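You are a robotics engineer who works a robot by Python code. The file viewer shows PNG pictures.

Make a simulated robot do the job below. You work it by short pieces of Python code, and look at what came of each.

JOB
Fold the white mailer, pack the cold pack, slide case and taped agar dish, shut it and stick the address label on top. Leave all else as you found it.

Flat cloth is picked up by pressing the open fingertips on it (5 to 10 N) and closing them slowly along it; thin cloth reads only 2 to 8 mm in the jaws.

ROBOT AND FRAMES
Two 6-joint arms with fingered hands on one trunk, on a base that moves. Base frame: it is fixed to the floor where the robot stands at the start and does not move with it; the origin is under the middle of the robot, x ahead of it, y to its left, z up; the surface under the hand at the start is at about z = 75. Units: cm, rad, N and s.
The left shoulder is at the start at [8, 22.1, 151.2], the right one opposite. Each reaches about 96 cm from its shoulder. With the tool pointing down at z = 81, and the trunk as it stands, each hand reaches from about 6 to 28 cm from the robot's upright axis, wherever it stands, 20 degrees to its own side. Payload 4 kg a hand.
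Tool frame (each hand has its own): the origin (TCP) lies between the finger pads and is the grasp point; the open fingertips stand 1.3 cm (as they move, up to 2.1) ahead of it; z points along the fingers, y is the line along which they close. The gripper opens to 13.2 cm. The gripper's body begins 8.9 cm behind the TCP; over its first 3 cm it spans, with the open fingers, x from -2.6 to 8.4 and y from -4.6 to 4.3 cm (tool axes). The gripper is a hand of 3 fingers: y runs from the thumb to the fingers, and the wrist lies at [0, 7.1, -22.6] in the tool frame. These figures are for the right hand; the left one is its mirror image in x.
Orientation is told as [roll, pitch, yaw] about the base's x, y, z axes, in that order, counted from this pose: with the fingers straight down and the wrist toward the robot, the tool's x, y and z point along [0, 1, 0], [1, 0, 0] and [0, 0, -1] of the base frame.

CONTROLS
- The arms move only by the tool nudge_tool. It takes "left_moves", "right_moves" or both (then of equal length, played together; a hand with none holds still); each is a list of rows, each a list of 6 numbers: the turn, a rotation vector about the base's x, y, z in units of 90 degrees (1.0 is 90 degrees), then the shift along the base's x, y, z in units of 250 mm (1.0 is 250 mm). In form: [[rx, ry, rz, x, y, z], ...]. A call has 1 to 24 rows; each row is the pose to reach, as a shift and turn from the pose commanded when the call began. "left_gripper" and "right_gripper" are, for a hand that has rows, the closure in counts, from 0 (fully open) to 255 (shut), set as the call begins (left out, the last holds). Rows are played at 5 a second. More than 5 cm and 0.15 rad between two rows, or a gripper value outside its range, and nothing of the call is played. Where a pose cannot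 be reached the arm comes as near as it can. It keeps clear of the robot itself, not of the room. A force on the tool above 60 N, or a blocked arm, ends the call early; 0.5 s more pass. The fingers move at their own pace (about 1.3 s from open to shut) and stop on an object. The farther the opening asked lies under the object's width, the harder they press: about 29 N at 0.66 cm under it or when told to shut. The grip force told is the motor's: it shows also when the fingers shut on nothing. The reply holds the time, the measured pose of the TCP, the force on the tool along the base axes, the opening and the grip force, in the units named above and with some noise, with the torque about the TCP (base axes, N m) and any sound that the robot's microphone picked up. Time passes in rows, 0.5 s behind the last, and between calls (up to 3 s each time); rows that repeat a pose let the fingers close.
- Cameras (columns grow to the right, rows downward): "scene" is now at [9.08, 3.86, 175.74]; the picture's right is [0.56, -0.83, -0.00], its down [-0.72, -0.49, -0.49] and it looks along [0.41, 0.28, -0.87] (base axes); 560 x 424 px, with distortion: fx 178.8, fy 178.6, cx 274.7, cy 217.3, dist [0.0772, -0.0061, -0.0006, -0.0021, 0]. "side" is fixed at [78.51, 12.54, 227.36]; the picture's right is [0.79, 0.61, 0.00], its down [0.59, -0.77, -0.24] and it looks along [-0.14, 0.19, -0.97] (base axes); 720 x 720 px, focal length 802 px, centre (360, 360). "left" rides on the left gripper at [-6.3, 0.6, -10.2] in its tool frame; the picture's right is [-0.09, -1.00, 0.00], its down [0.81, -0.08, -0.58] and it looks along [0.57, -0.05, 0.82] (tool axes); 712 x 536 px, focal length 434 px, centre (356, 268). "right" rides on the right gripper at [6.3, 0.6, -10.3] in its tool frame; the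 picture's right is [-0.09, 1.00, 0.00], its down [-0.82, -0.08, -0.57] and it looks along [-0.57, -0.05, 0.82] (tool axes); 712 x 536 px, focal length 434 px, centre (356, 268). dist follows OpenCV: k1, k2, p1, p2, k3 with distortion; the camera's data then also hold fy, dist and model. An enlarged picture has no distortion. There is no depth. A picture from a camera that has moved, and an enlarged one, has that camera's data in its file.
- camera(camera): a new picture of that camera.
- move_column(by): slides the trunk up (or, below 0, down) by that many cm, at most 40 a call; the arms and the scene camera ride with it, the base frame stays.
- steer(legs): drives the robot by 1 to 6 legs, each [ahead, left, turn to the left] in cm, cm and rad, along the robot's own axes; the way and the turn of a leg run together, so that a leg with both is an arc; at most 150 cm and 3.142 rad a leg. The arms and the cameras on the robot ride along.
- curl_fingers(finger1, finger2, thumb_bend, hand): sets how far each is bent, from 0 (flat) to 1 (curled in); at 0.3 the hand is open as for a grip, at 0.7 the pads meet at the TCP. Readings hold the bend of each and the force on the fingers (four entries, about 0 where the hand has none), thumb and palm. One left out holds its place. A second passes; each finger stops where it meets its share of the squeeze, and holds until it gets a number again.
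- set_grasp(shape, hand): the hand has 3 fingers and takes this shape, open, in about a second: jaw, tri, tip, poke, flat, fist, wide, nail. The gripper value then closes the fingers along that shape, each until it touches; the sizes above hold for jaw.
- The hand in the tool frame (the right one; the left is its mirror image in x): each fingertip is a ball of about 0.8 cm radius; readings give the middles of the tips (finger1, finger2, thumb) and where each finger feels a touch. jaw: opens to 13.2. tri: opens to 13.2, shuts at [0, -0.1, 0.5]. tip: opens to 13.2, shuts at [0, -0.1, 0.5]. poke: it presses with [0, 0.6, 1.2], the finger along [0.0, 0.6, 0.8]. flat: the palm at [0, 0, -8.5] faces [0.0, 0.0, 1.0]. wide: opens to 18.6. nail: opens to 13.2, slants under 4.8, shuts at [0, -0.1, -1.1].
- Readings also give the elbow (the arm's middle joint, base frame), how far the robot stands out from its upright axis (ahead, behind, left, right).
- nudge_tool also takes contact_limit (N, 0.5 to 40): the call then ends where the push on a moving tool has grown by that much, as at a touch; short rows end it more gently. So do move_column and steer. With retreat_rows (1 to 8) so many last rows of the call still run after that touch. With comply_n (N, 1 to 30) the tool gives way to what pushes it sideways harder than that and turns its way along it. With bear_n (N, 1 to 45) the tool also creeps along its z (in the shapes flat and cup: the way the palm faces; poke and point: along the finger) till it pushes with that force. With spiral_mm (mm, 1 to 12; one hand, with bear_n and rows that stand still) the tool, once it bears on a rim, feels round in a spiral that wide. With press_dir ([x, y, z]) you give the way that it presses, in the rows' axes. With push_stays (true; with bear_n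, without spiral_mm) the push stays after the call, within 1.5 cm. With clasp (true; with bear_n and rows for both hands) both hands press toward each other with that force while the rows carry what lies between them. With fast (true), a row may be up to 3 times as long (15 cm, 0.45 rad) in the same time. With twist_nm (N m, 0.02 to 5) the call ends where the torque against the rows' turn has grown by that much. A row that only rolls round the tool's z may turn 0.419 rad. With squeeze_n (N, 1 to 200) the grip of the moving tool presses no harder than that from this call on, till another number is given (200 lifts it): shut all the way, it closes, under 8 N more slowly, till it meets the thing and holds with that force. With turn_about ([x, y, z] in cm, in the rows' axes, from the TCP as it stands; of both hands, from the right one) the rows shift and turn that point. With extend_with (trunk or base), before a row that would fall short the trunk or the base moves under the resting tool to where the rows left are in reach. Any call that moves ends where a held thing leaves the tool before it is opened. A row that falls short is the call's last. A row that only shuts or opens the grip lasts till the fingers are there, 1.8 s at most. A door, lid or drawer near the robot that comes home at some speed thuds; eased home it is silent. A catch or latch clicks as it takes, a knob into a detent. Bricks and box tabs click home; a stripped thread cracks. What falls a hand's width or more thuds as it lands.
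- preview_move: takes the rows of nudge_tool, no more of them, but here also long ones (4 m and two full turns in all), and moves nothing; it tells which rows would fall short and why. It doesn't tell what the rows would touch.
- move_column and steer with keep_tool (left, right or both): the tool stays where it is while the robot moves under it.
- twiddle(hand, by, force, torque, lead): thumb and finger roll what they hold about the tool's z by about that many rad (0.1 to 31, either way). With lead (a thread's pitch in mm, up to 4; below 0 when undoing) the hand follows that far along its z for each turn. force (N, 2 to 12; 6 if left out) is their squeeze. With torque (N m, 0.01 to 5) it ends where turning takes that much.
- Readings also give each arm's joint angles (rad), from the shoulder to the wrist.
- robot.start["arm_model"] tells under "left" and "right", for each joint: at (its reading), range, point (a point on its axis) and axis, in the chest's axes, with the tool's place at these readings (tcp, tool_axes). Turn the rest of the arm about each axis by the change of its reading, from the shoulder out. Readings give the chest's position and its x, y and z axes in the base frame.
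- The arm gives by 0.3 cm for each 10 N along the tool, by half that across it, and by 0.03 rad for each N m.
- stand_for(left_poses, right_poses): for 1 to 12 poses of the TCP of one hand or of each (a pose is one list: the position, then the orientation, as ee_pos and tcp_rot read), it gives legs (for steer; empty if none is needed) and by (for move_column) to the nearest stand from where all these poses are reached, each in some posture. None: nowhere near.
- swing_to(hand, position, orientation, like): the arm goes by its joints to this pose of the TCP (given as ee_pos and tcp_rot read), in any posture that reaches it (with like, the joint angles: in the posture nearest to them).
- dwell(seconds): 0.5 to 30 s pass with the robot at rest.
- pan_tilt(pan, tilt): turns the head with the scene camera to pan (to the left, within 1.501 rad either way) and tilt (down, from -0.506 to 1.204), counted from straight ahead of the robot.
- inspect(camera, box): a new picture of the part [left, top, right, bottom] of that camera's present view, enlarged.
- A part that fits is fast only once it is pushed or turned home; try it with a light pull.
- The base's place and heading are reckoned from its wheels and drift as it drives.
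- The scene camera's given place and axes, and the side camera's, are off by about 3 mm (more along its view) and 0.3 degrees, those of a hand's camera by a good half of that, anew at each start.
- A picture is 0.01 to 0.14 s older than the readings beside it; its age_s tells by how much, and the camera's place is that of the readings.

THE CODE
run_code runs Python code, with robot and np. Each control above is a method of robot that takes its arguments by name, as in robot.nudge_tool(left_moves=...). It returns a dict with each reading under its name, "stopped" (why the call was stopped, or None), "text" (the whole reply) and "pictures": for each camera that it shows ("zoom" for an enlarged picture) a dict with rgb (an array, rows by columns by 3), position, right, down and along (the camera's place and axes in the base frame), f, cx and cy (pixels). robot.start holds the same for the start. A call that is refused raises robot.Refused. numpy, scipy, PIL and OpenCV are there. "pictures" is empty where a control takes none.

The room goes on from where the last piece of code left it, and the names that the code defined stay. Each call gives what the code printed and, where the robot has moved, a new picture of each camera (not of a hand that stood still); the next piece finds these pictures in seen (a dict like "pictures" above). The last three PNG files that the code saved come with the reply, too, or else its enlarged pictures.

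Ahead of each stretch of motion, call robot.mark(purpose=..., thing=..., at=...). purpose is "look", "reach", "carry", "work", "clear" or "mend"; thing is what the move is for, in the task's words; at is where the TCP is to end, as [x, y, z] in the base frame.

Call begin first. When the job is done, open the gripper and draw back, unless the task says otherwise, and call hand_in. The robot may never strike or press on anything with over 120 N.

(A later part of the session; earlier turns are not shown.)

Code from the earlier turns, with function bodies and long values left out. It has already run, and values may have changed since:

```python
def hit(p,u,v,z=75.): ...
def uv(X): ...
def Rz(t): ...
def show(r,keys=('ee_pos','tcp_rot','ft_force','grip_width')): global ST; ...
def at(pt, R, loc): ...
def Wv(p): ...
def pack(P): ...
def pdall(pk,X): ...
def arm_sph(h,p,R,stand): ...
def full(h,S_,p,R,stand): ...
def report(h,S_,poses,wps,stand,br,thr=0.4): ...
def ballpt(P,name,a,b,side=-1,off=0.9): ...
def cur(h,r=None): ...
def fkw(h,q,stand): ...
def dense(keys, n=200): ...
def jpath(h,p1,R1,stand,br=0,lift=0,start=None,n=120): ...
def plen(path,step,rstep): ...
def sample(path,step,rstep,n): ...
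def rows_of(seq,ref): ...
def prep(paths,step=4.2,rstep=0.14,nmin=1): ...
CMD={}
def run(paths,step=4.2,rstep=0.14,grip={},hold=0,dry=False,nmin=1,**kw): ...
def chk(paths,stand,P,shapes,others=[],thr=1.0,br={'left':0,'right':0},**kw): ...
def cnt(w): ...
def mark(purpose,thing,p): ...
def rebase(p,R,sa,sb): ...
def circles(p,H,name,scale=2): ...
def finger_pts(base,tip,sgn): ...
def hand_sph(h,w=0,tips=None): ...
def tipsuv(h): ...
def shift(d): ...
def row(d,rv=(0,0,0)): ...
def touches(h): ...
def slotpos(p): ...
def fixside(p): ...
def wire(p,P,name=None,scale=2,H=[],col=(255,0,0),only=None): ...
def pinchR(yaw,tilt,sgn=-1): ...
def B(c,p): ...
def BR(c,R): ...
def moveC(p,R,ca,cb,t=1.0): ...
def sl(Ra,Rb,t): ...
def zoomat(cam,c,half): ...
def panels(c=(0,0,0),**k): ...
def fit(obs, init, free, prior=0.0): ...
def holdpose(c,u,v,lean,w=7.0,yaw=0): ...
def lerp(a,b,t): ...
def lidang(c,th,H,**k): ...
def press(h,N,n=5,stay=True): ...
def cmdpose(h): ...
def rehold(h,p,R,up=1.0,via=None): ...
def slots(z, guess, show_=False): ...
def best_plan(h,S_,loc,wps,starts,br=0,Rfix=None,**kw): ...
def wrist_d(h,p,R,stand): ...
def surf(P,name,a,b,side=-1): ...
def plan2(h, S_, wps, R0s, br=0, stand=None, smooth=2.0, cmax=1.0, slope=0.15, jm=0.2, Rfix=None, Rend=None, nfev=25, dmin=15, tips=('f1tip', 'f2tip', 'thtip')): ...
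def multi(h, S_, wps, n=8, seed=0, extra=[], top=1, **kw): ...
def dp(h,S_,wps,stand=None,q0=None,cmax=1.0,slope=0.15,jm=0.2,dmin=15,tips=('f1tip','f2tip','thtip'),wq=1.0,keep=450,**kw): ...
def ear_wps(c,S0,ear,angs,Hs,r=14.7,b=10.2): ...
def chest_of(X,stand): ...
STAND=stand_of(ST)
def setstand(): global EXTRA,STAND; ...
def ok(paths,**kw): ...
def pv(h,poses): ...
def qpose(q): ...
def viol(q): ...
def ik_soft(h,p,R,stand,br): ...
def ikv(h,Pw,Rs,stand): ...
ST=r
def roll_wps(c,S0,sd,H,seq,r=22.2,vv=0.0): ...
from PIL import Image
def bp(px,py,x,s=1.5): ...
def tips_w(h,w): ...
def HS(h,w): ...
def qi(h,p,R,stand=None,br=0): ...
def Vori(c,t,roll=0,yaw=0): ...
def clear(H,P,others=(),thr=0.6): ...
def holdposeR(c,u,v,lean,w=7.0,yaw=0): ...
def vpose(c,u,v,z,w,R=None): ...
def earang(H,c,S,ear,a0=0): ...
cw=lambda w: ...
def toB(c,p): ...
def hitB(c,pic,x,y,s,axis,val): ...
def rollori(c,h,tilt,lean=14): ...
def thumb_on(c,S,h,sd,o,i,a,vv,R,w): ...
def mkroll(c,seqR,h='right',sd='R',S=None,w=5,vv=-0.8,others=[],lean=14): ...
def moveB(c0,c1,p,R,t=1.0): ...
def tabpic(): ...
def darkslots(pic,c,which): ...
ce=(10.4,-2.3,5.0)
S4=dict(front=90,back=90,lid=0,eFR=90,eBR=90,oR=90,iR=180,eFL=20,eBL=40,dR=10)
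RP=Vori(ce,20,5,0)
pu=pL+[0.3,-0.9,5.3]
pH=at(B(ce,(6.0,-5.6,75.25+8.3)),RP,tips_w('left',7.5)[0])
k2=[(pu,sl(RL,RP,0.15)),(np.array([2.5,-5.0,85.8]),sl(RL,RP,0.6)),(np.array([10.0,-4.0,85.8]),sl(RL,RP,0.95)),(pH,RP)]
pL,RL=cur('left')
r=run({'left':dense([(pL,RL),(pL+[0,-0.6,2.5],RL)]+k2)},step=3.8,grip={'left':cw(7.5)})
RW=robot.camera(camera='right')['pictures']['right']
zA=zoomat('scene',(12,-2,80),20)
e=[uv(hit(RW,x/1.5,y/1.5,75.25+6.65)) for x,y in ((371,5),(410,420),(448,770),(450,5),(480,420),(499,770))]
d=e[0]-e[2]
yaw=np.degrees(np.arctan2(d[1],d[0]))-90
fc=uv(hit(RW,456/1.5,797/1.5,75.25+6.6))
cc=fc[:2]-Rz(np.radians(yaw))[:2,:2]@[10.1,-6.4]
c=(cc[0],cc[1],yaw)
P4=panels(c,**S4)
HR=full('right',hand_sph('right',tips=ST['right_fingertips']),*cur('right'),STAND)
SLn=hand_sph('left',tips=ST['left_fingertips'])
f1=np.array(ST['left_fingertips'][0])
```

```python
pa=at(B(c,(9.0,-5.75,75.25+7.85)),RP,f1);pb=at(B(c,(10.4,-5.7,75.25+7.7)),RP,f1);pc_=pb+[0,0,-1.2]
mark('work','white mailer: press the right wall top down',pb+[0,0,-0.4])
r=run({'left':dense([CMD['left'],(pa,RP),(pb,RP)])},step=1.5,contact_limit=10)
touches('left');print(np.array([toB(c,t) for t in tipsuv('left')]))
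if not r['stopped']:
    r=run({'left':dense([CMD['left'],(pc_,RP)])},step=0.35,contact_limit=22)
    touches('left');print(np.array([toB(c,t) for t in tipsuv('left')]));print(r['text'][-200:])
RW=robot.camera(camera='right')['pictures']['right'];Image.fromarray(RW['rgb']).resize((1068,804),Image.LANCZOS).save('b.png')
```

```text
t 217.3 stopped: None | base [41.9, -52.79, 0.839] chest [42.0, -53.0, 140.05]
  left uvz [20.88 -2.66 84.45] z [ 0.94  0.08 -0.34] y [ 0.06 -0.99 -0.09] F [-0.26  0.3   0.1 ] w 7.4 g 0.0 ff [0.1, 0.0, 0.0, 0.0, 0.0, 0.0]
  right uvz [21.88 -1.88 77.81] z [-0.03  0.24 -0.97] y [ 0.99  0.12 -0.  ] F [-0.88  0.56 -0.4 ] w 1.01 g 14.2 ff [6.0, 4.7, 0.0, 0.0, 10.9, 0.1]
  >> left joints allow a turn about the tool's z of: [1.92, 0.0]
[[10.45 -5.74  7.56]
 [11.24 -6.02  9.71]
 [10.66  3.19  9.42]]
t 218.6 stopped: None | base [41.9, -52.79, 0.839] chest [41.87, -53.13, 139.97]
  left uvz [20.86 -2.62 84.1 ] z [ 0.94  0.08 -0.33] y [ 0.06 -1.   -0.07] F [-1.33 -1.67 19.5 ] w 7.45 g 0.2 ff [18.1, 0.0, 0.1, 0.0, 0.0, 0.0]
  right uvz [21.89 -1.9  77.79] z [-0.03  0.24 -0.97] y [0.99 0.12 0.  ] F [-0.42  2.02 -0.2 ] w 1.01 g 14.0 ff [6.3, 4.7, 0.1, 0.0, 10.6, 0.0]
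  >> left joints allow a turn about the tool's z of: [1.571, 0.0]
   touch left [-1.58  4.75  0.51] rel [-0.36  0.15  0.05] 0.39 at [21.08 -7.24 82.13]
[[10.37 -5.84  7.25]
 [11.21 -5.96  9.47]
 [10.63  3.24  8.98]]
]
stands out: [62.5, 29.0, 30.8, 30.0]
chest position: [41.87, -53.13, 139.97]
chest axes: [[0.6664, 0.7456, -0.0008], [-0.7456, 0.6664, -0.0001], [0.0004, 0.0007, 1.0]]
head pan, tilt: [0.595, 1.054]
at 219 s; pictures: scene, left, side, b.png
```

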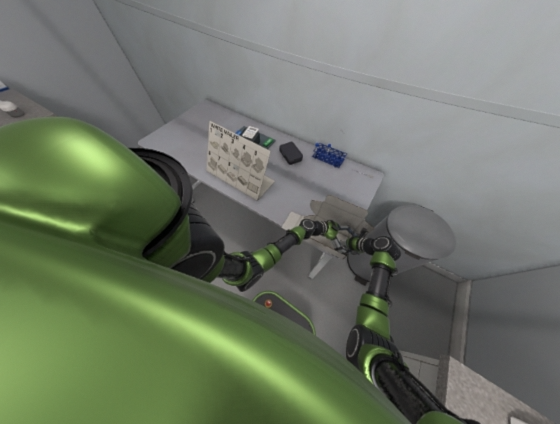

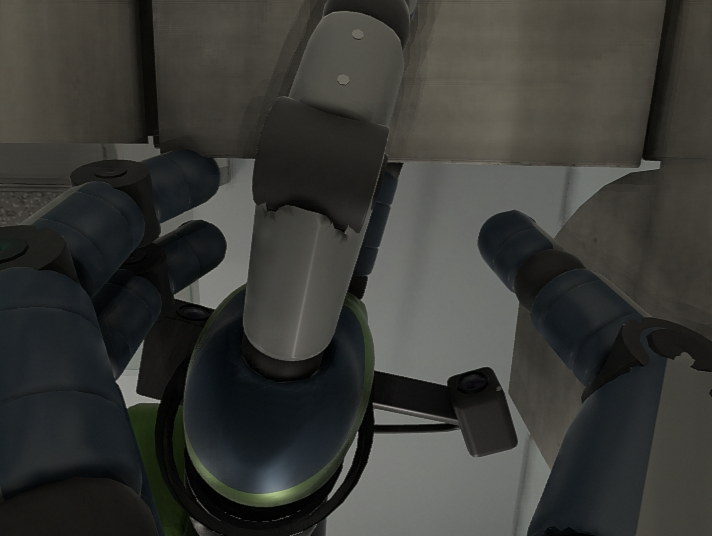

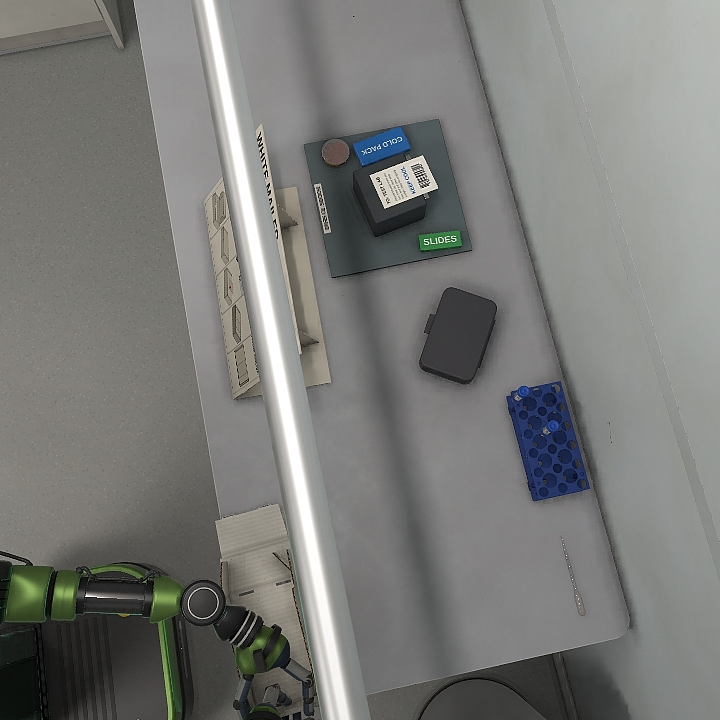

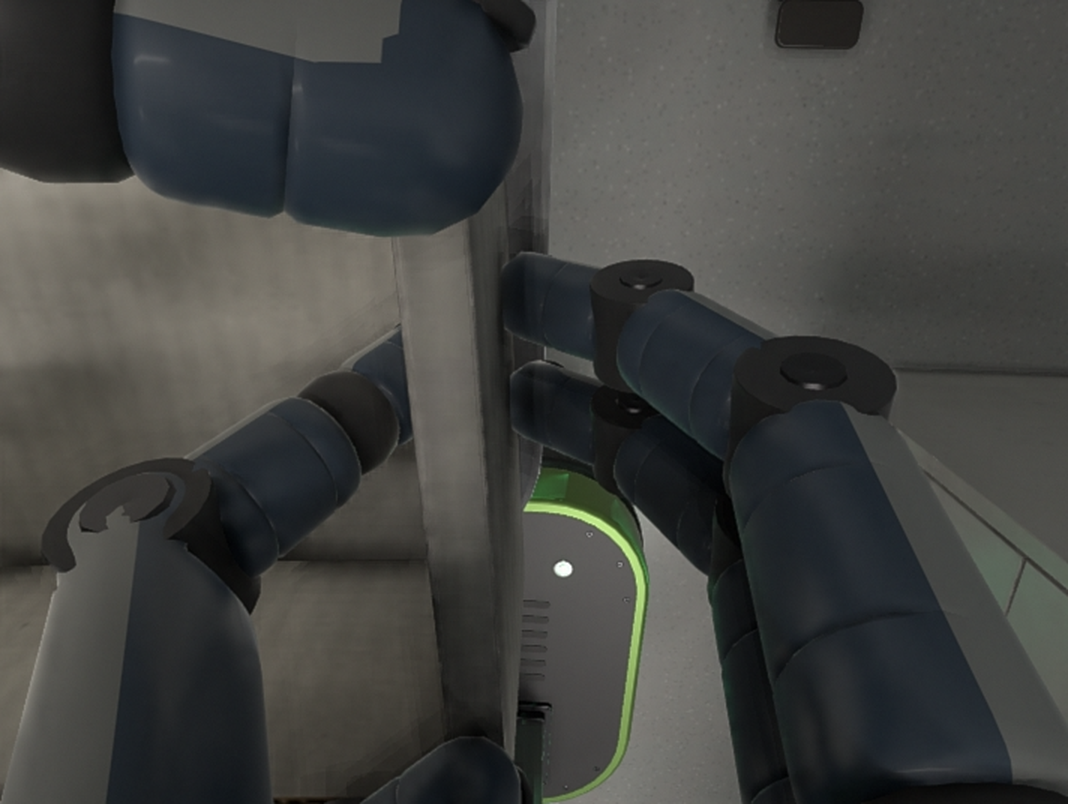

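```python
_show0=show
def show(r,*a,**k):
    _show0(r,*a,**k)
    for kk_ in r:
        if any(s in kk_.lower() for s in ('sound','hear','click','micro')): print('  SOUND',kk_,r[kk_])
    for l in r['text'].split('\n'):
        if any(s in l.lower() for s in ('sound','hear','click','micro','thud')): print('  SOUND>',l)
print([k_ for k_ in r.keys()])
pR,RR=cur('right')
r=run({'right':dense([(pR,RR),(pR,RR)])},nmin=2,hold=4,squeeze_n=200)
touches('right');print(ST['right_fingertips'])
print(np.array([toB(c,t) for t in tipsuv('left')]))
```

```text
['stopped', 'text', 'clock', 'left_ee_pos', 'left_tcp_rot', 'left_ft_force', 'left_moment', 'left_grip_width', 'left_grip_force', 'left_shape', 'left_bend', 'left_finger forces', 'left_fingertips', 'left_touch', 'left_joint angles', 'left_elbow', 'right_ee_pos', 'right_tcp_rot', 'right_ft_force', 'right_moment', 'right_grip_width', 'right_grip_force', 'right_shape', 'right_bend', 'right_finger forces', 'right_fingertips', 'right_touch', 'right_joint angles', 'right_elbow', "left joints allow a turn about the tool's z of", 'trunk travel left (down, up)', 'robot x, y, heading', 'stands out', 'chest position', 'chest axes', 'head pan, tilt', 'pictures']
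t 220.3 stopped: None | base [41.9, -52.79, 0.839] chest [41.86, -53.12, 139.95]
  left uvz [20.85 -2.58 84.06] z [ 0.94  0.07 -0.33] y [ 0.06 -1.   -0.06] F [ 0.33 -1.3  19.5 ] w 7.5 g 0.2 ff [18.3, 0.1, 0.1, 0.0, 0.0, 0.1]
  right uvz [21.85 -1.9  77.76] z [-0.03  0.25 -0.97] y [0.99 0.12 0.  ] F [-1.43  1.67  0.2 ] w 1.04 g 29.5 ff [13.6, 11.2, 0.0, 0.1, 25.6, 0.0]
  >> right joints allow a turn about the tool's z of: [1.222, -4.712]
   touch right [ 1.21 -0.35  0.47] rel [ 0.08 -0.52  0.04] 0.53 at [21.35 -0.66 77.6 ]
   touch right [-1.06 -0.49  0.31] rel [ 0.14 -0.53 -0.12] 0.56 at [21.47 -2.9  77.2 ]
   touch right [-0.04 -1.29  0.24] rel [0.05 0.55 0.01] 0.55 at [20.56 -2.03 77.51]
[[1.13, 0.17, 0.43], [-1.2, 0.04, 0.43], [-0.09, -1.84, 0.23]]
[[10.37 -5.82  7.23]
 [11.21 -5.92  9.46]
 [10.63  3.28  8.91]]
at 220 s; pictures: scene, side
```

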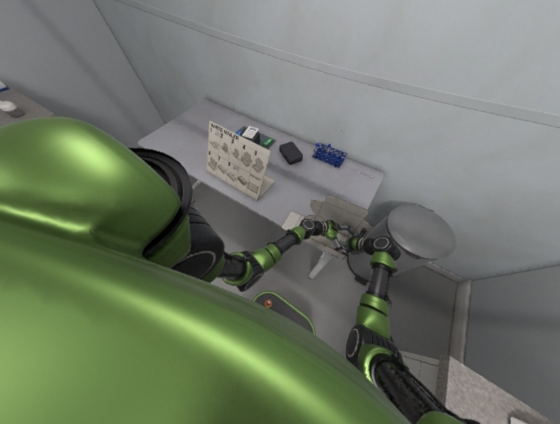

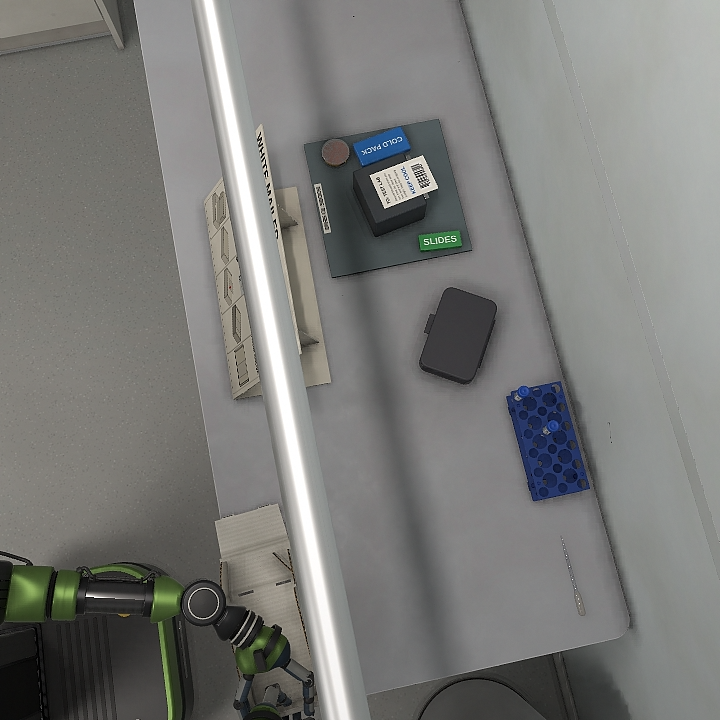

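```python
pR,RR=CMD['right']
r=run({'right':dense([(pR,RR),(pR,RR)])},nmin=2,hold=5,squeeze_n=3)
touches('right');print(ST['right_fingertips'])
print(np.array([toB(c,t) for t in tipsuv('left')]))
zs=zoomat('scene',B(c,(9.5,-2,77)),5);Image.fromarray(np.clip(zs['rgb'].astype(float)*1.4,0,255).astype(np.uint8)).resize((1120,848),Image.LANCZOS).save('a.png')
LW=robot.camera(camera='left')['pictures']['left'];Image.fromarray(np.clip(LW['rgb'].astype(float)*1.6,0,255).astype(np.uint8)).resize((1424,1072),Image.LANCZOS).save('b.png')
```

```text
t 222.9 stopped: None | base [41.9, -52.79, 0.839] chest [41.84, -53.18, 139.96]
  left uvz [20.86 -2.63 84.05] z [ 0.94  0.07 -0.33] y [ 0.06 -1.   -0.06] F [-0.3  -1.18 17.7 ] w 7.45 g 0.0 ff [17.6, 0.0, 0.0, 0.0, 0.0, 0.1]
  right uvz [21.86 -1.93 77.82] z [-0.03  0.24 -0.97] y [ 0.99  0.12 -0.  ] F [1.29 0.19 2.  ] w 0.83 g 3.0 ff [2.8, 0.8, 0.0, 0.0, 1.4, 0.0]
  >> right joints allow a turn about the tool's z of: [1.222, -4.712]
   touch right [ 1.28 -0.41  0.48] rel [ 0.08 -0.72  0.  ] 0.72 at [21.29 -0.63 77.67]
   touch right [-1.13 -0.48  0.47] rel [ 0.05 -0.74  0.  ] 0.74 at [21.5  -2.96 77.09]
   touch right [-0.01 -1.35  0.44] rel [0.03 0.72 0.03] 0.72 at [20.51 -1.99 77.39]
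[[1.2, 0.31, 0.48], [-1.18, 0.26, 0.47], [-0.04, -2.07, 0.41]]
[[10.36 -5.87  7.21]
 [11.2  -5.97  9.44]
 [10.64  3.23  8.91]]
at 223 s; pictures: scene, side, a.png, b.png
```

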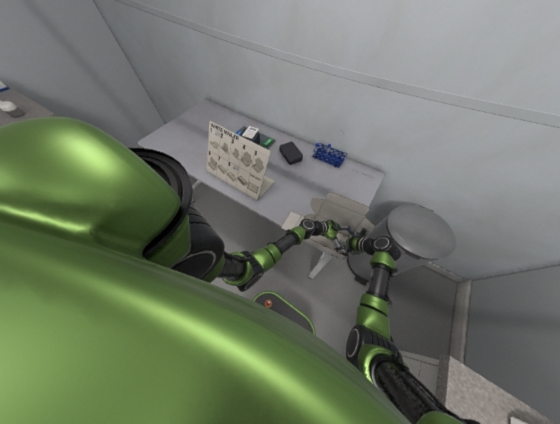

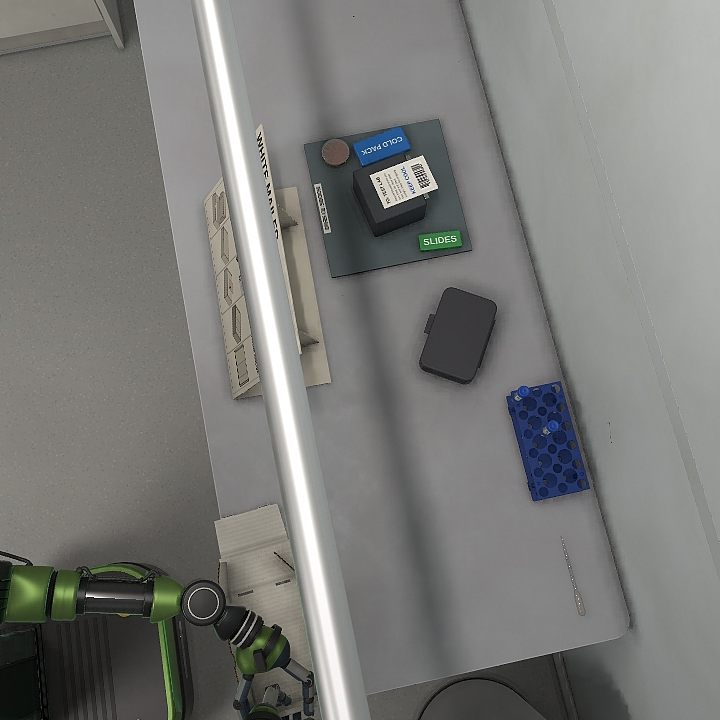

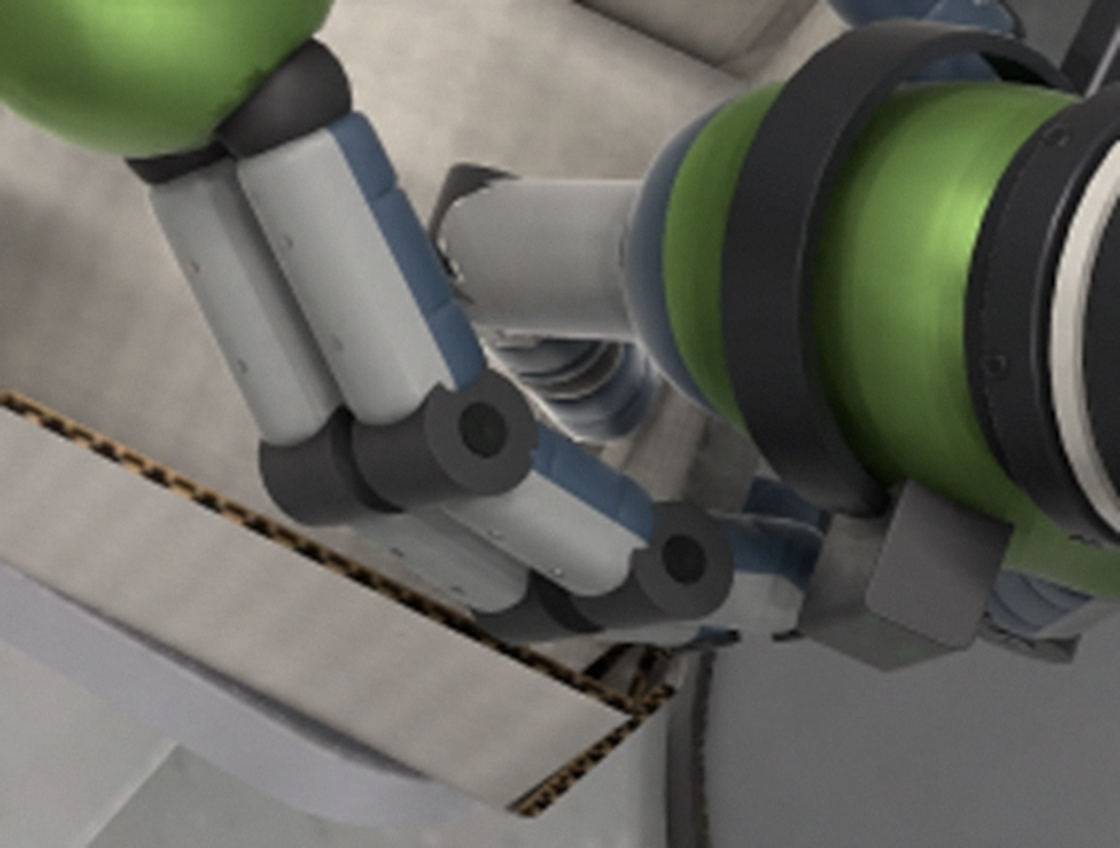

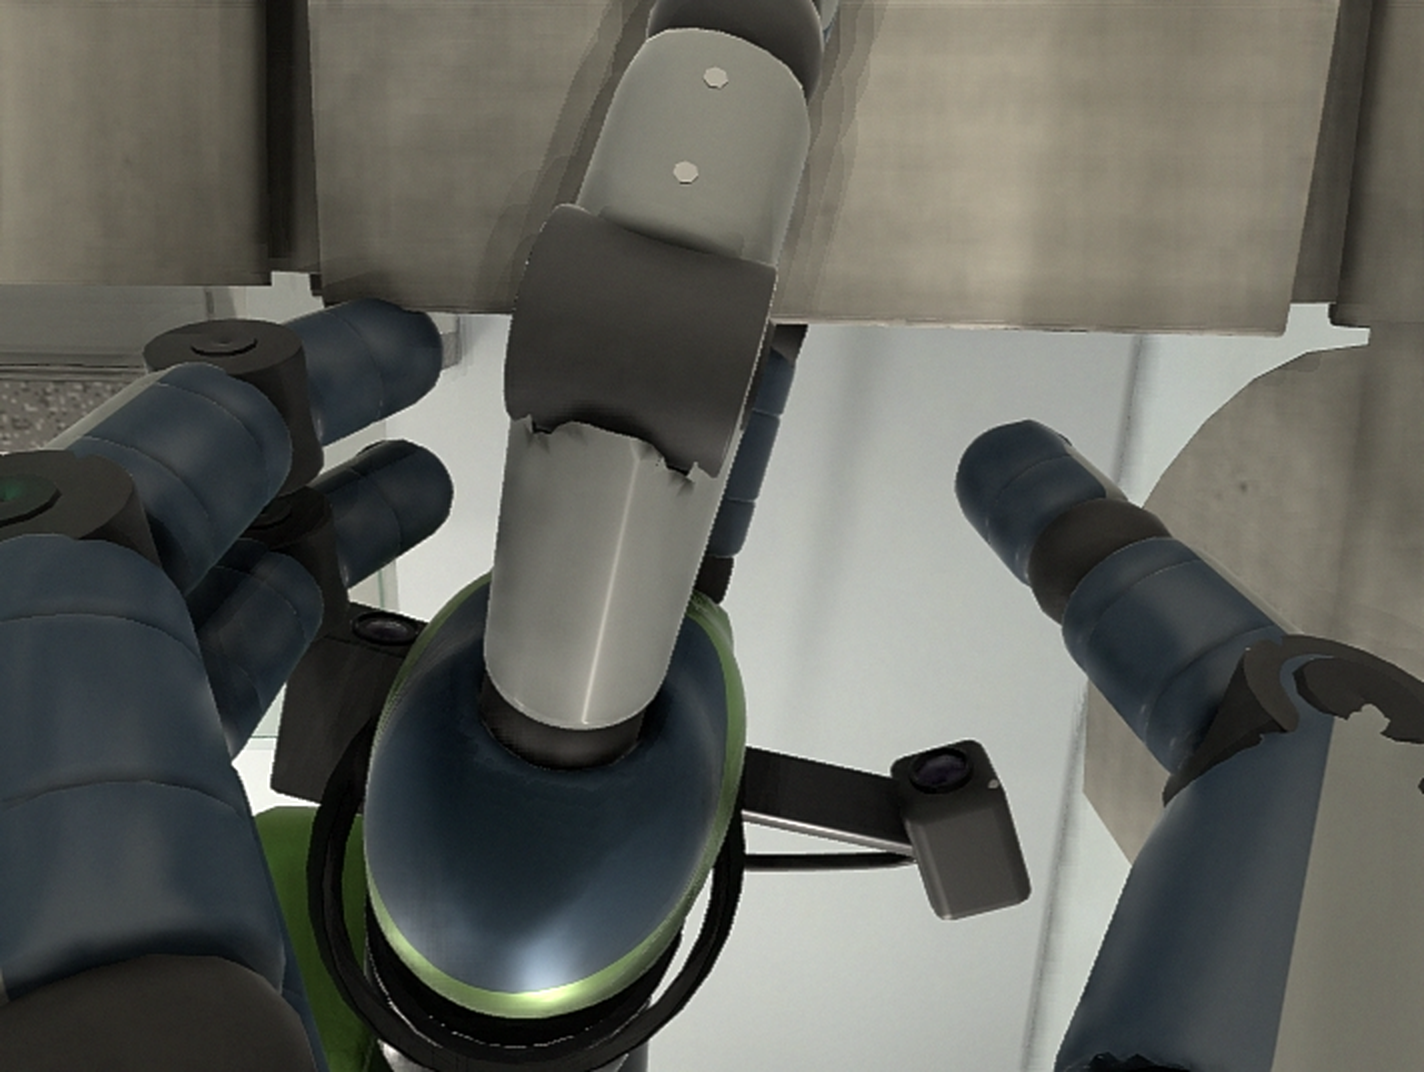

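```python
pL,RL=CMD['left']
r=run({'left':dense([(pL,RL),(pL+[0,0,-0.75],RL)])},step=0.3,contact_limit=20)
touches('left');touches('right');print(np.array([toB(c,t) for t in tipsuv('left')]))
LW=robot.camera(camera='left')['pictures']['left'];Image.fromarray(np.clip(LW['rgb'].astype(float)*1.6,0,255).astype(np.uint8)).resize((1424,1072),Image.LANCZOS).save('b.png')
```

```text
t 224.4 stopped: None | base [41.9, -52.79, 0.839] chest [41.79, -53.23, 139.98]
  left uvz [20.85 -2.49 83.8 ] z [ 0.94  0.07 -0.32] y [ 0.06 -1.   -0.03] F [ 0.32 -2.36 36.8 ] w 7.46 g 0.1 ff [36.3, 0.0, 0.0, 0.0, 0.1, 0.1]
  right uvz [21.88 -2.07 77.79] z [-0.03  0.25 -0.97] y [ 0.99  0.12 -0.  ] F [1.68 1.58 0.2 ] w 0.82 g 3.3 ff [2.5, 0.7, 0.0, 0.0, 1.4, 0.1]
  >> left joints allow a turn about the tool's z of: [1.396, 0.0]
  >> heard: click, click
  SOUND heard click, click
  SOUND> heard: click, click
   touch left [-1.64  4.99  0.96] rel [-0.42  0.39  0.5 ] 0.76 at [21.54 -7.38 81.77]
   touch right [ 1.18 -0.4   0.5 ] rel [-0.02 -0.71  0.02] 0.71 at [21.33 -0.86 77.6 ]
   touch right [-1.06 -0.39  0.5 ] rel [ 0.15 -0.75  0.  ] 0.76 at [21.59 -3.01 77.04]
   touch right [-0.05 -1.49  0.36] rel [-0.01  0.58 -0.05] 0.58 at [20.39 -2.2  77.43]
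[[10.41 -5.76  7.09]
 [11.22 -5.81  9.33]
 [10.61  3.37  8.54]]
at 224 s; pictures: scene, side, b.png
```

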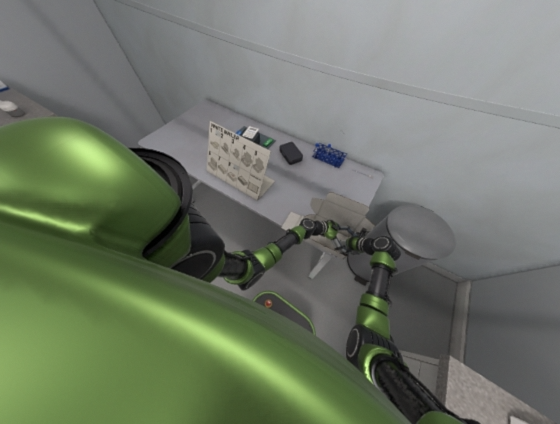

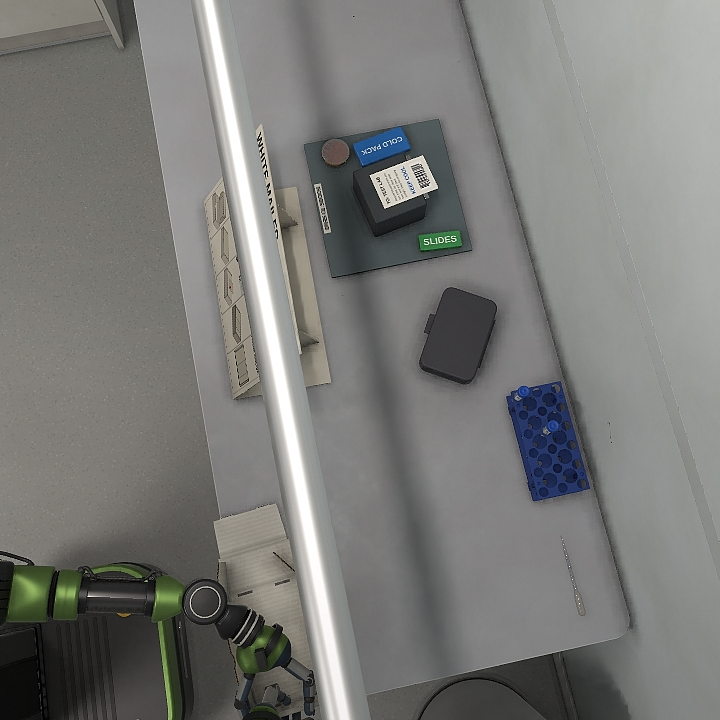

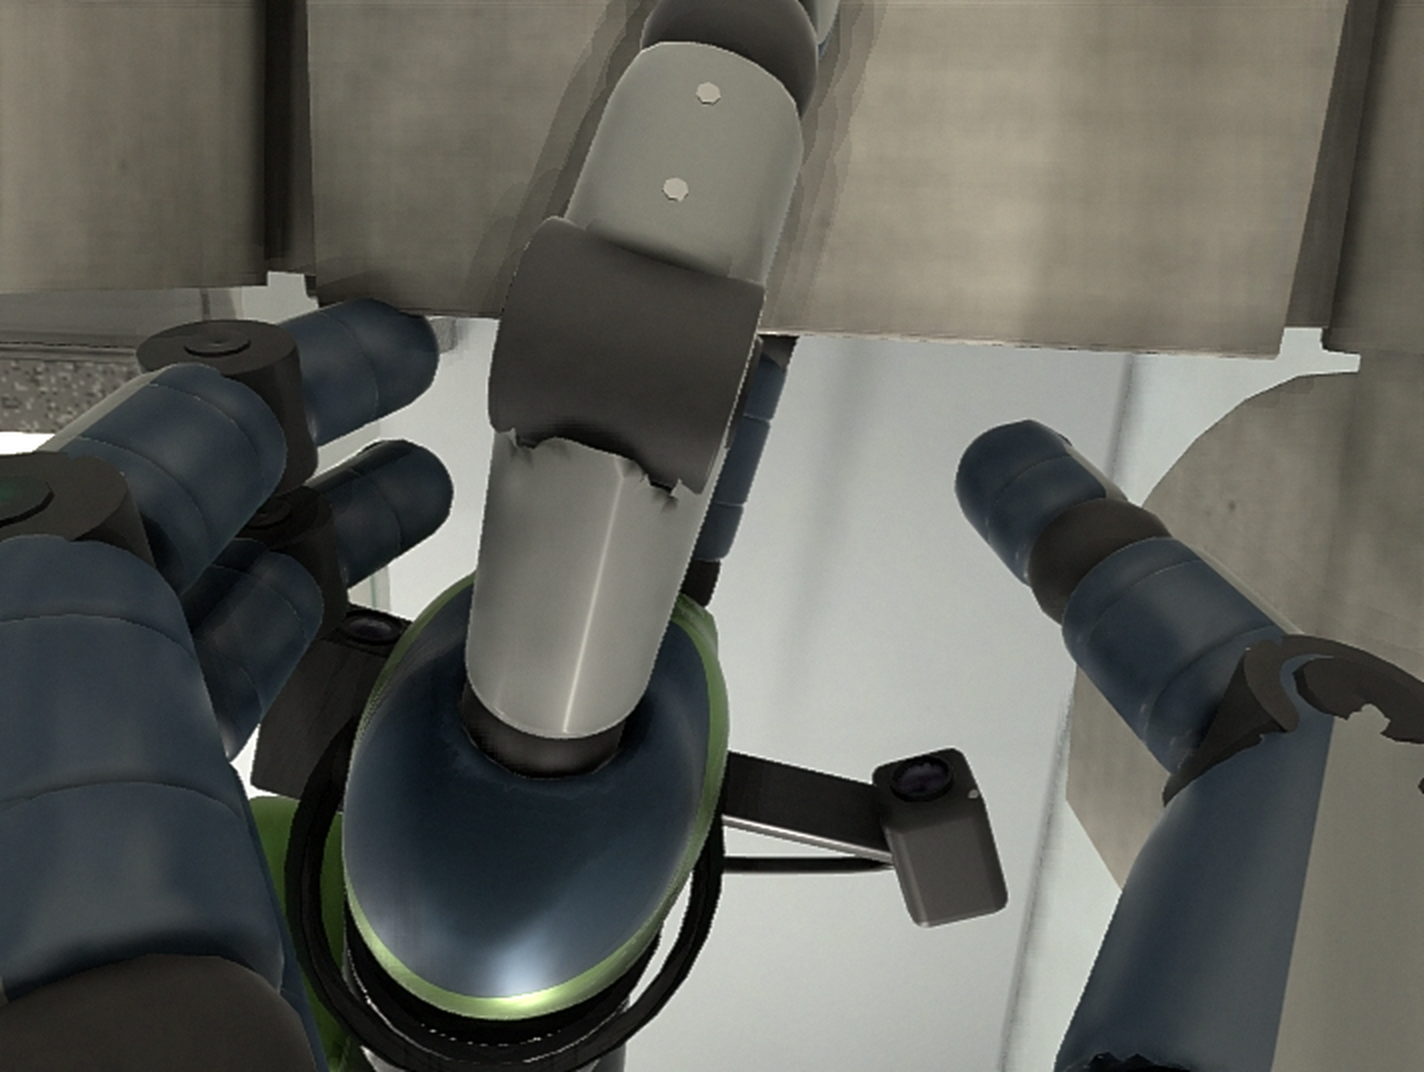

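```python
c0=c;c1=(9.7,-0.2,14.0)
pR,RR=cur('right');pLm,RLm=cur('left');pLc,RLc=CMD['left']
# R: the hand is already yawed 7 deg; the box follows it once the pinch is firm
bR=toB(c0,pR);tR=B(c1,(bR[0],bR[1],pR[2]));RRt=Rz(np.radians(8.0))@RR
pathR=dense([(pR,RR),(tR,RRt)])
RV=Vori(c1,33,4,-3)
pE=vpose(c1,-18.0,0,4.0,14.8)
k1=[(pLc,RLc),(pLm+[0,0,0.6],RLc),(pLm+[-3.5,-0.4,1.6],RLc),(pLm+[-11,-1.4,3.6],sl(RLc,RV,0.3))]
k2=[k1[-1],(np.array([-2.0,-6.0,87.5]),sl(RLc,RV,0.8)),(pE+[-1.5,-0.5,4.0],RV),(pE,RV)]
S5=dict(front=84,back=85,lid=0,eFR=90,eBR=90,oR=90,iR=180,eFL=18,eBL=38,dR=10)
HR=full('right',hand_sph('right',tips=ST['right_fingertips']),pR,RR,STAND)
chk({'left':dense(k1[1:])},STAND,panels(c0,**S5),{'left':HS('left',7.5)},others=[HR],thr=0.8,step=1.0)
for cc_ in (c0,c1): chk({'left':dense(k2)},STAND,panels(cc_,**S5),{'left':HS('left',7.5)},thr=1.0,step=1.0)
chk({'left':dense(k2[2:])},STAND,panels(c1,**S5),{'left':HS('left',14.8)},thr=1.0,step=1.0)
print(tR,qi('right',tR,RRt));print(pE,qi('left',pE,RV),qi('left',vpose(c1,-8.3,0,3.8,5),RV))
pP,RPr=holdposeR(c1,2.7,0.3,14);print(pP,qi('right',pP,RPr),clear(full('right',HS('right',7),pP,RPr,STAND),panels(c1,**S5),[],1.0))
```

```text
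n 13 margin {'left': 0.02} maxdq {'left': 0.03} {'l:f1tip-eFR': (0.6, 0), 'l:f1tip-oR': (0.6, 0), 'l:f1tip-sR': (0.3, 0), 'l:f1tip-iR': (0.3, 0), 'l:f1-other': (0.5, 2), 'l:f2-other': (-0.6, 1), 'l:f2tip-other': (-0.7, 2), 'l:f1tip-other': (0.4, 2)}
n 27 margin {'left': 0.01} maxdq {'left': 0.04} {'l:f2tip-eFL': (0.2, 26), 'l:f2-eFL': (0.8, 26)}
n 27 margin {'left': 0.01} maxdq {'left': 0.04} {'l:f2tip-eFL': (0.3, 26), 'l:f2-eFL': (0.9, 26)}
n 6 margin {'left': 0.22} maxdq {'left': 0.03} {}
[20.95  1.73 77.79] q [-0.12  0.3   1.21  0.74 -1.44  1.25] m 0.57 D 63 wd 49
[-7.81 -4.56 79.28] q [ 0.44  0.03  1.3   1.26 -0.98  2.67] m 0.33 D 62 wd 38 q [ 0.19  0.02  1.31  1.25 -0.75  2.77] m 0.23 D 61 wd 37
[12.07  1.45 76.88] q [-0.31  0.35  1.11  0.69 -1.27  1.38] m 0.73 D 65 wd 50 {'f1tip-base': 0.7, 'f2-base': 1.0, 'f2tip-base': 0.1, 'thtip-base': 0.2, 'cam-lid': 0.9, 'f1-sR': 0.6, 'f2-sR': 0.5, 'f1-iR': 0.6, 'f2-iR': 0.5, 'f1tip-table': 0.9, 'f2tip-table': 0.4, 'thtip-table': 0.4}
at 224 s; pictures: none, as the robot has not moved
```

```python
Rm=Vori(c0,22,8,2);Rm2=Vori(c0,27,7,5)
k1=[(pLc,RLc),(pLm+[0,0,0.6],RLc),(pLm+[-3.5,-0.4,0.8],RLc),(pLm+[-11,-1.2,2.4],Rm)]
k2=[k1[-1],(np.array([-1.0,-5.2,86.8]),Rm2),(pE+[-2.2,-0.7,4.6],sl(Rm2,RV,0.7)),(pE+[-1.2,-0.3,1.0],RV),(pE,RV)]
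chk({'left':dense(k1[1:])},STAND,panels(c0,**S5),{'left':HS('left',7.5)},others=[HR],thr=0.5,step=1.0)
for cc_ in (c0,c1): chk({'left':dense(k2[:3])},STAND,panels(cc_,**S5),{'left':HS('left',7.5)},thr=1.0,step=1.0)
chk({'left':dense(k2[2:])},STAND,panels(c1,**S5),{'left':HS('left',14.8)},thr=1.0,step=1.0)
good=ok({'left':dense(k1+k2[1:])}) and ok({'right':pathR});print(good)
```

```text
n 13 margin {'left': 0.22} maxdq {'left': 0.02} {'l:f1tip-eFR': (0.5, 0), 'l:f1tip-oR': (0.5, 0), 'l:f1tip-sR': (0.1, 0), 'l:f1tip-iR': (0.1, 0), 'l:f2-other': (-0.4, 0), 'l:f2tip-other': (-0.3, 1)}
n 22 margin {'left': 0.16} maxdq {'left': 0.02} {}
n 22 margin {'left': 0.16} maxdq {'left': 0.02} {}
n 7 margin {'left': 0.26} maxdq {'left': 0.02} {}
True
at 224 s; pictures: scene, side
```

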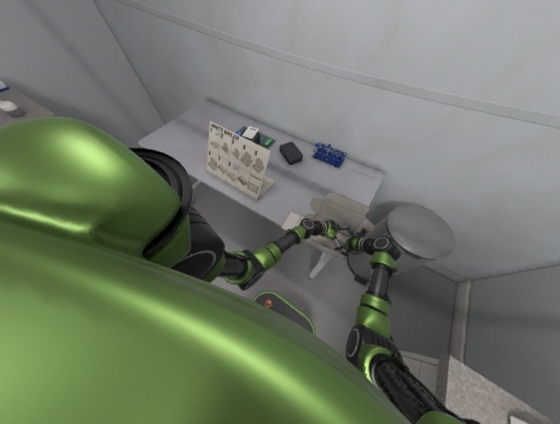

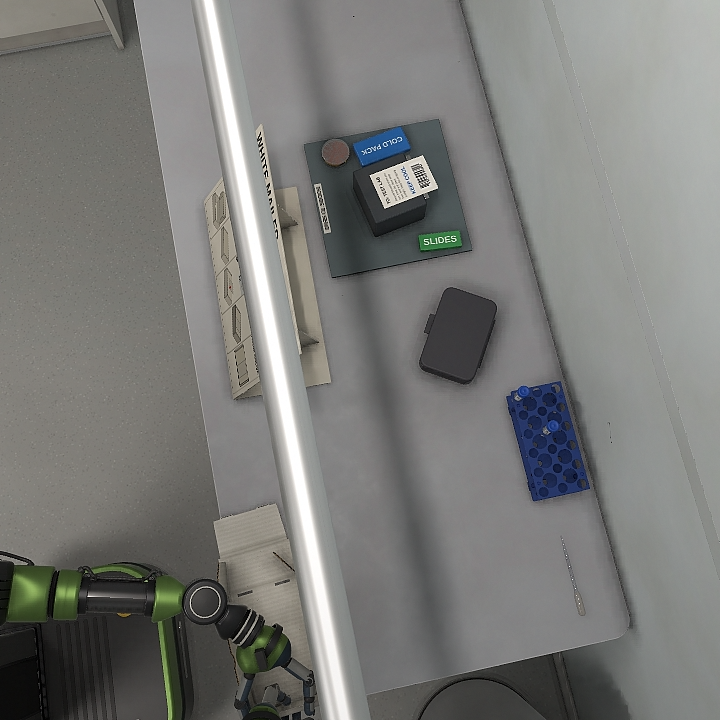

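```python
mark('clear','white mailer: right wall',k1[-1][0])
r=run({'left':dense(k1)},step=3.0)
mark('carry','white mailer',tR)
r=run({'left':dense(k2[:3]),'right':pathR},step=3.0,rstep=0.03,squeeze_n=20)
zA=zoomat('scene',(5,-1,80),24);wire(zA,panels(c1,**S5),'a.png',scale=2.2)
cc=slots(zoomat('scene',(5,-1,76),16),c1)
```

```text
t 226.2 stopped: None | base [41.9, -52.79, 0.839] chest [41.92, -52.97, 140.08]
  left uvz [ 9.84 -3.75 86.19] z [ 0.92  0.09 -0.38] y [ 0.04 -0.99 -0.13] F [ 1.06  0.91 -0.6 ] w 7.44 g 0.1 ff [0.0, 0.0, 0.0, 0.1, 0.0, 0.1]
  right uvz [21.79 -1.78 77.68] z [-0.03  0.24 -0.97] y [ 0.99  0.12 -0.  ] F [-0.96  0.5   0.8 ] w 0.74 g 3.1 ff [1.5, 0.5, 0.1, 0.1, 2.3, 0.0]
  >> left joints allow a turn about the tool's z of: [2.094, 0.0]
t 229.0 stopped: None | base [41.9, -52.79, 0.839] chest [41.91, -52.92, 140.07]
  left uvz [-9.95 -5.41 83.81] z [ 0.84  0.15 -0.52] y [ 0.13 -0.99 -0.07] F [-0.39  0.45  0.4 ] w 7.44 g 0.1 ff [0.1, 0.0, 0.0, 0.1, 0.0, 0.0]
  right uvz [20.82  1.9  77.63] z [-0.06  0.24 -0.97] y [0.97 0.26 0.  ] F [-0.11 -0.49  0.4 ] w 0.82 g 19.7 ff [10.5, 7.7, 0.0, 0.1, 18.2, 0.0]
  >> left joints allow a turn about the tool's z of: [1.571, -0.175]
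  >> right joints allow a turn about the tool's z of: [1.396, -4.538]
slots [[-10.15   3.48  -1.08   0.08   0.87]
 [-10.15  -3.5    0.77  -6.68   0.61]
 [ 10.15   3.48  18.68   7.58   0.31]
 [ 10.15  -3.5   19.82  -0.32   0.57]]
at 229 s; pictures: scene, right, left, side, a.png
```

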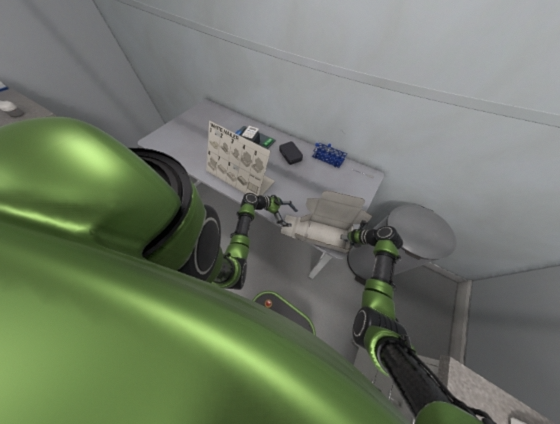

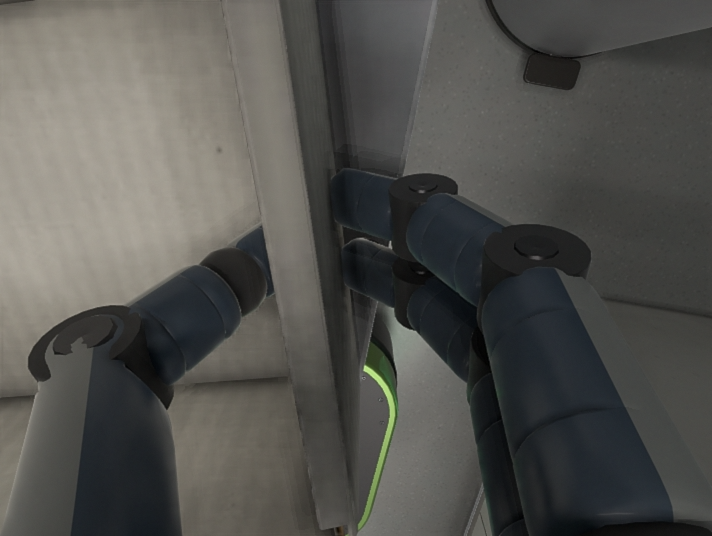

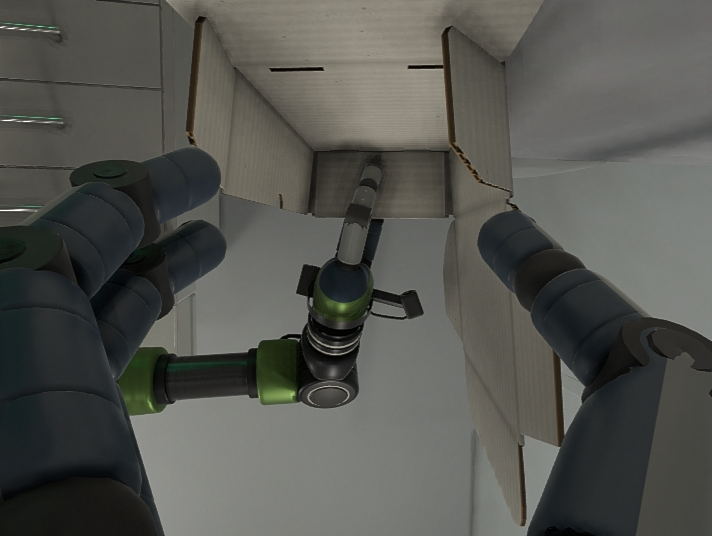

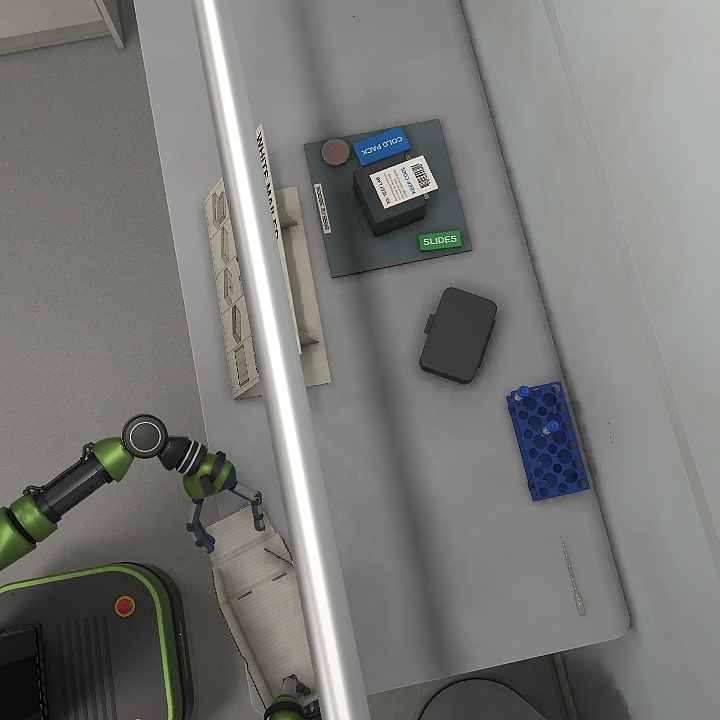

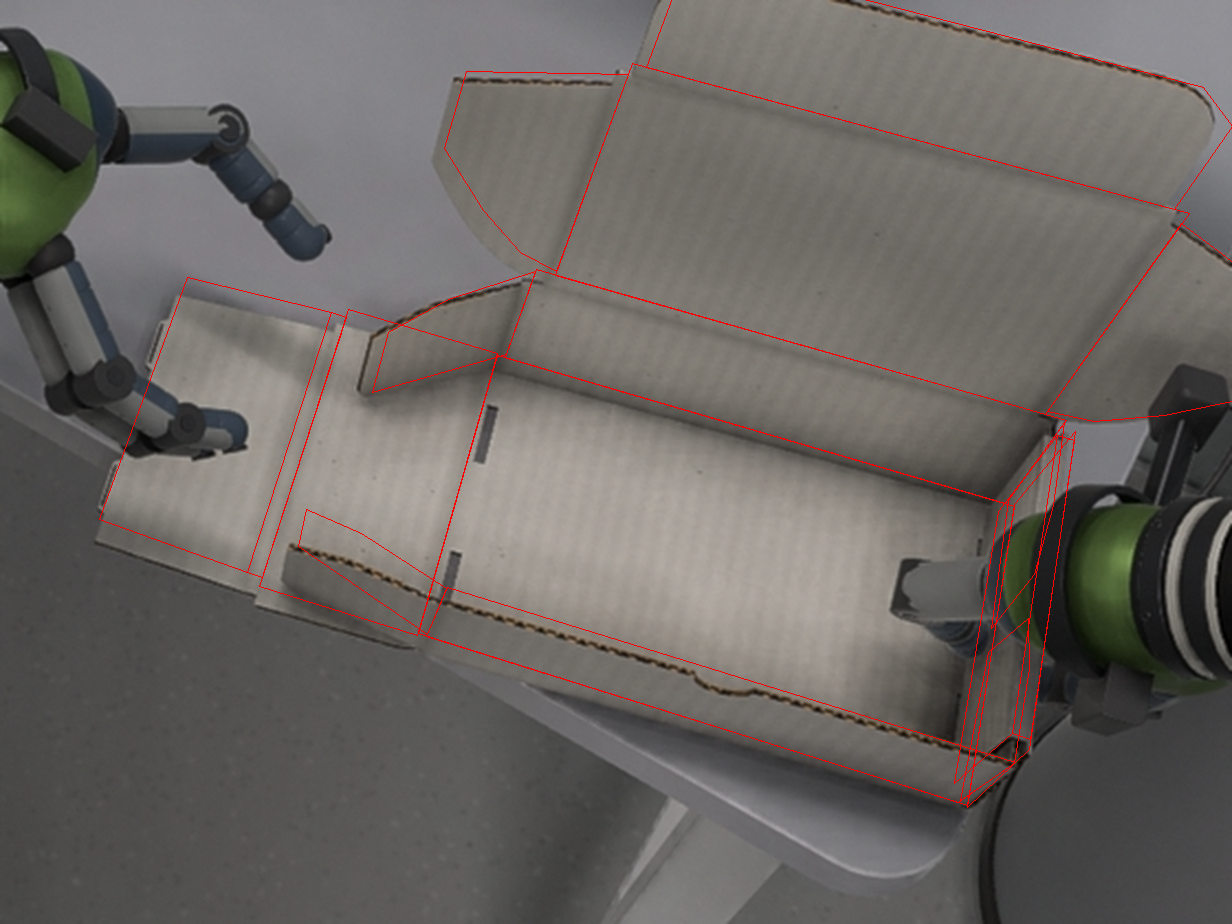

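```python
LW=robot.camera(camera='left')['pictures']['left']
obs=[(LW,1,'base',-10.15,-3.5,297,70),(LW,1,'base',10.05,-6.5,314,151),(LW,1,'base',10.05,6.5,447,151),(LW,1,'base',-10.5,-6.55,235,68),(LW,1,'back',-10.5,12.95,511,192),(LW,1,'eFL',-16.7,-11.2,190,133),(LW,1,'eBL',-16.7,11.2,452,145),(LW,1,'front',10.35,-12.95,310,213),
(zA,2.2,'base',-10.15,3.48,486,435),(zA,2.2,'iL',-24.4,-6.1,96,543),(zA,2.2,'iL',-24.4,6.1,177,295),(zA,2.2,'eFL',-16.7,-11.2,292,547),(zA,2.2,'eBL',-16.7,11.2,371,341),(zA,2.2,'front',10.5,-12.95,1016,763)]
k,Pf=fit(obs,dict(cu=9.5,cv=-0.7,cr=15,**S5),['cu','cv','cr','eFL','eBL','front','back']);c=C7=(k['cu'],k['cv'],k['cr'])
S5.update({a:k[a] for a in('eFL','eBL','front','back')});P5=panels(c,**S5)
wire(LW,P5,'a.png',scale=1.5)
pP,RPr=holdposeR(c,2.6,0.3,14)
pR,RR=CMD['right']
pathR=dense([(pR,RR),(pR+[0,-0.3,2.0],RR),(pR+[-1.2,-0.9,6.3],RR),(pP+[2.0,-0.2,7.3],RPr),(pP+[0.1,-0.3,3.5],RPr),(pP+[0,0,0.6],RPr)])
chk({'right':pathR[40:]},STAND,P5,{'right':HS('right',7)},thr=0.8,step=0.7)
RV=Vori(c,33,4,-3);pE=vpose(c,-17.5,0,4.0,15.2);pa=vpose(c,-13.6,0,3.8,15.2)
pathL=dense([CMD['left'],(pE+[-1.2,-0.3,1.0],RV),(pE,RV),(pa,RV)])
chk({'left':pathL[60:]},STAND,P5,{'left':HS('left',15.2)},thr=0.8,step=0.7)
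```

```text
{'cu': 9.7, 'cv': -0.54, 'cr': 15.64, 'front': 86.18, 'back': 84.89, 'lid': 0.0, 'eFR': 90.0, 'eBR': 90.0, 'oR': 90.0, 'iR': 180.0, 'eFL': 9.23, 'eBL': 32.98, 'dR': 10.0} res [0.11 0.09 0.17 0.13 0.14 0.06 0.13 0.3  0.08 0.06 0.08 0.07 0.13 0.18]
n 24 margin {'right': 0.44} maxdq {'right': 0.03} {'r:f2tip-base': (0.7, 23), 'r:thtip-base': (0.8, 23), 'r:f2-sR': (0.7, 23), 'r:f2-iR': (0.7, 23)}
n 11 margin {'left': 0.28} maxdq {'left': 0.02} {'l:f2-eFL': (0.3, 10), 'l:f1-eFL': (0.3, 10)}
at 229 s; pictures: a.png
```

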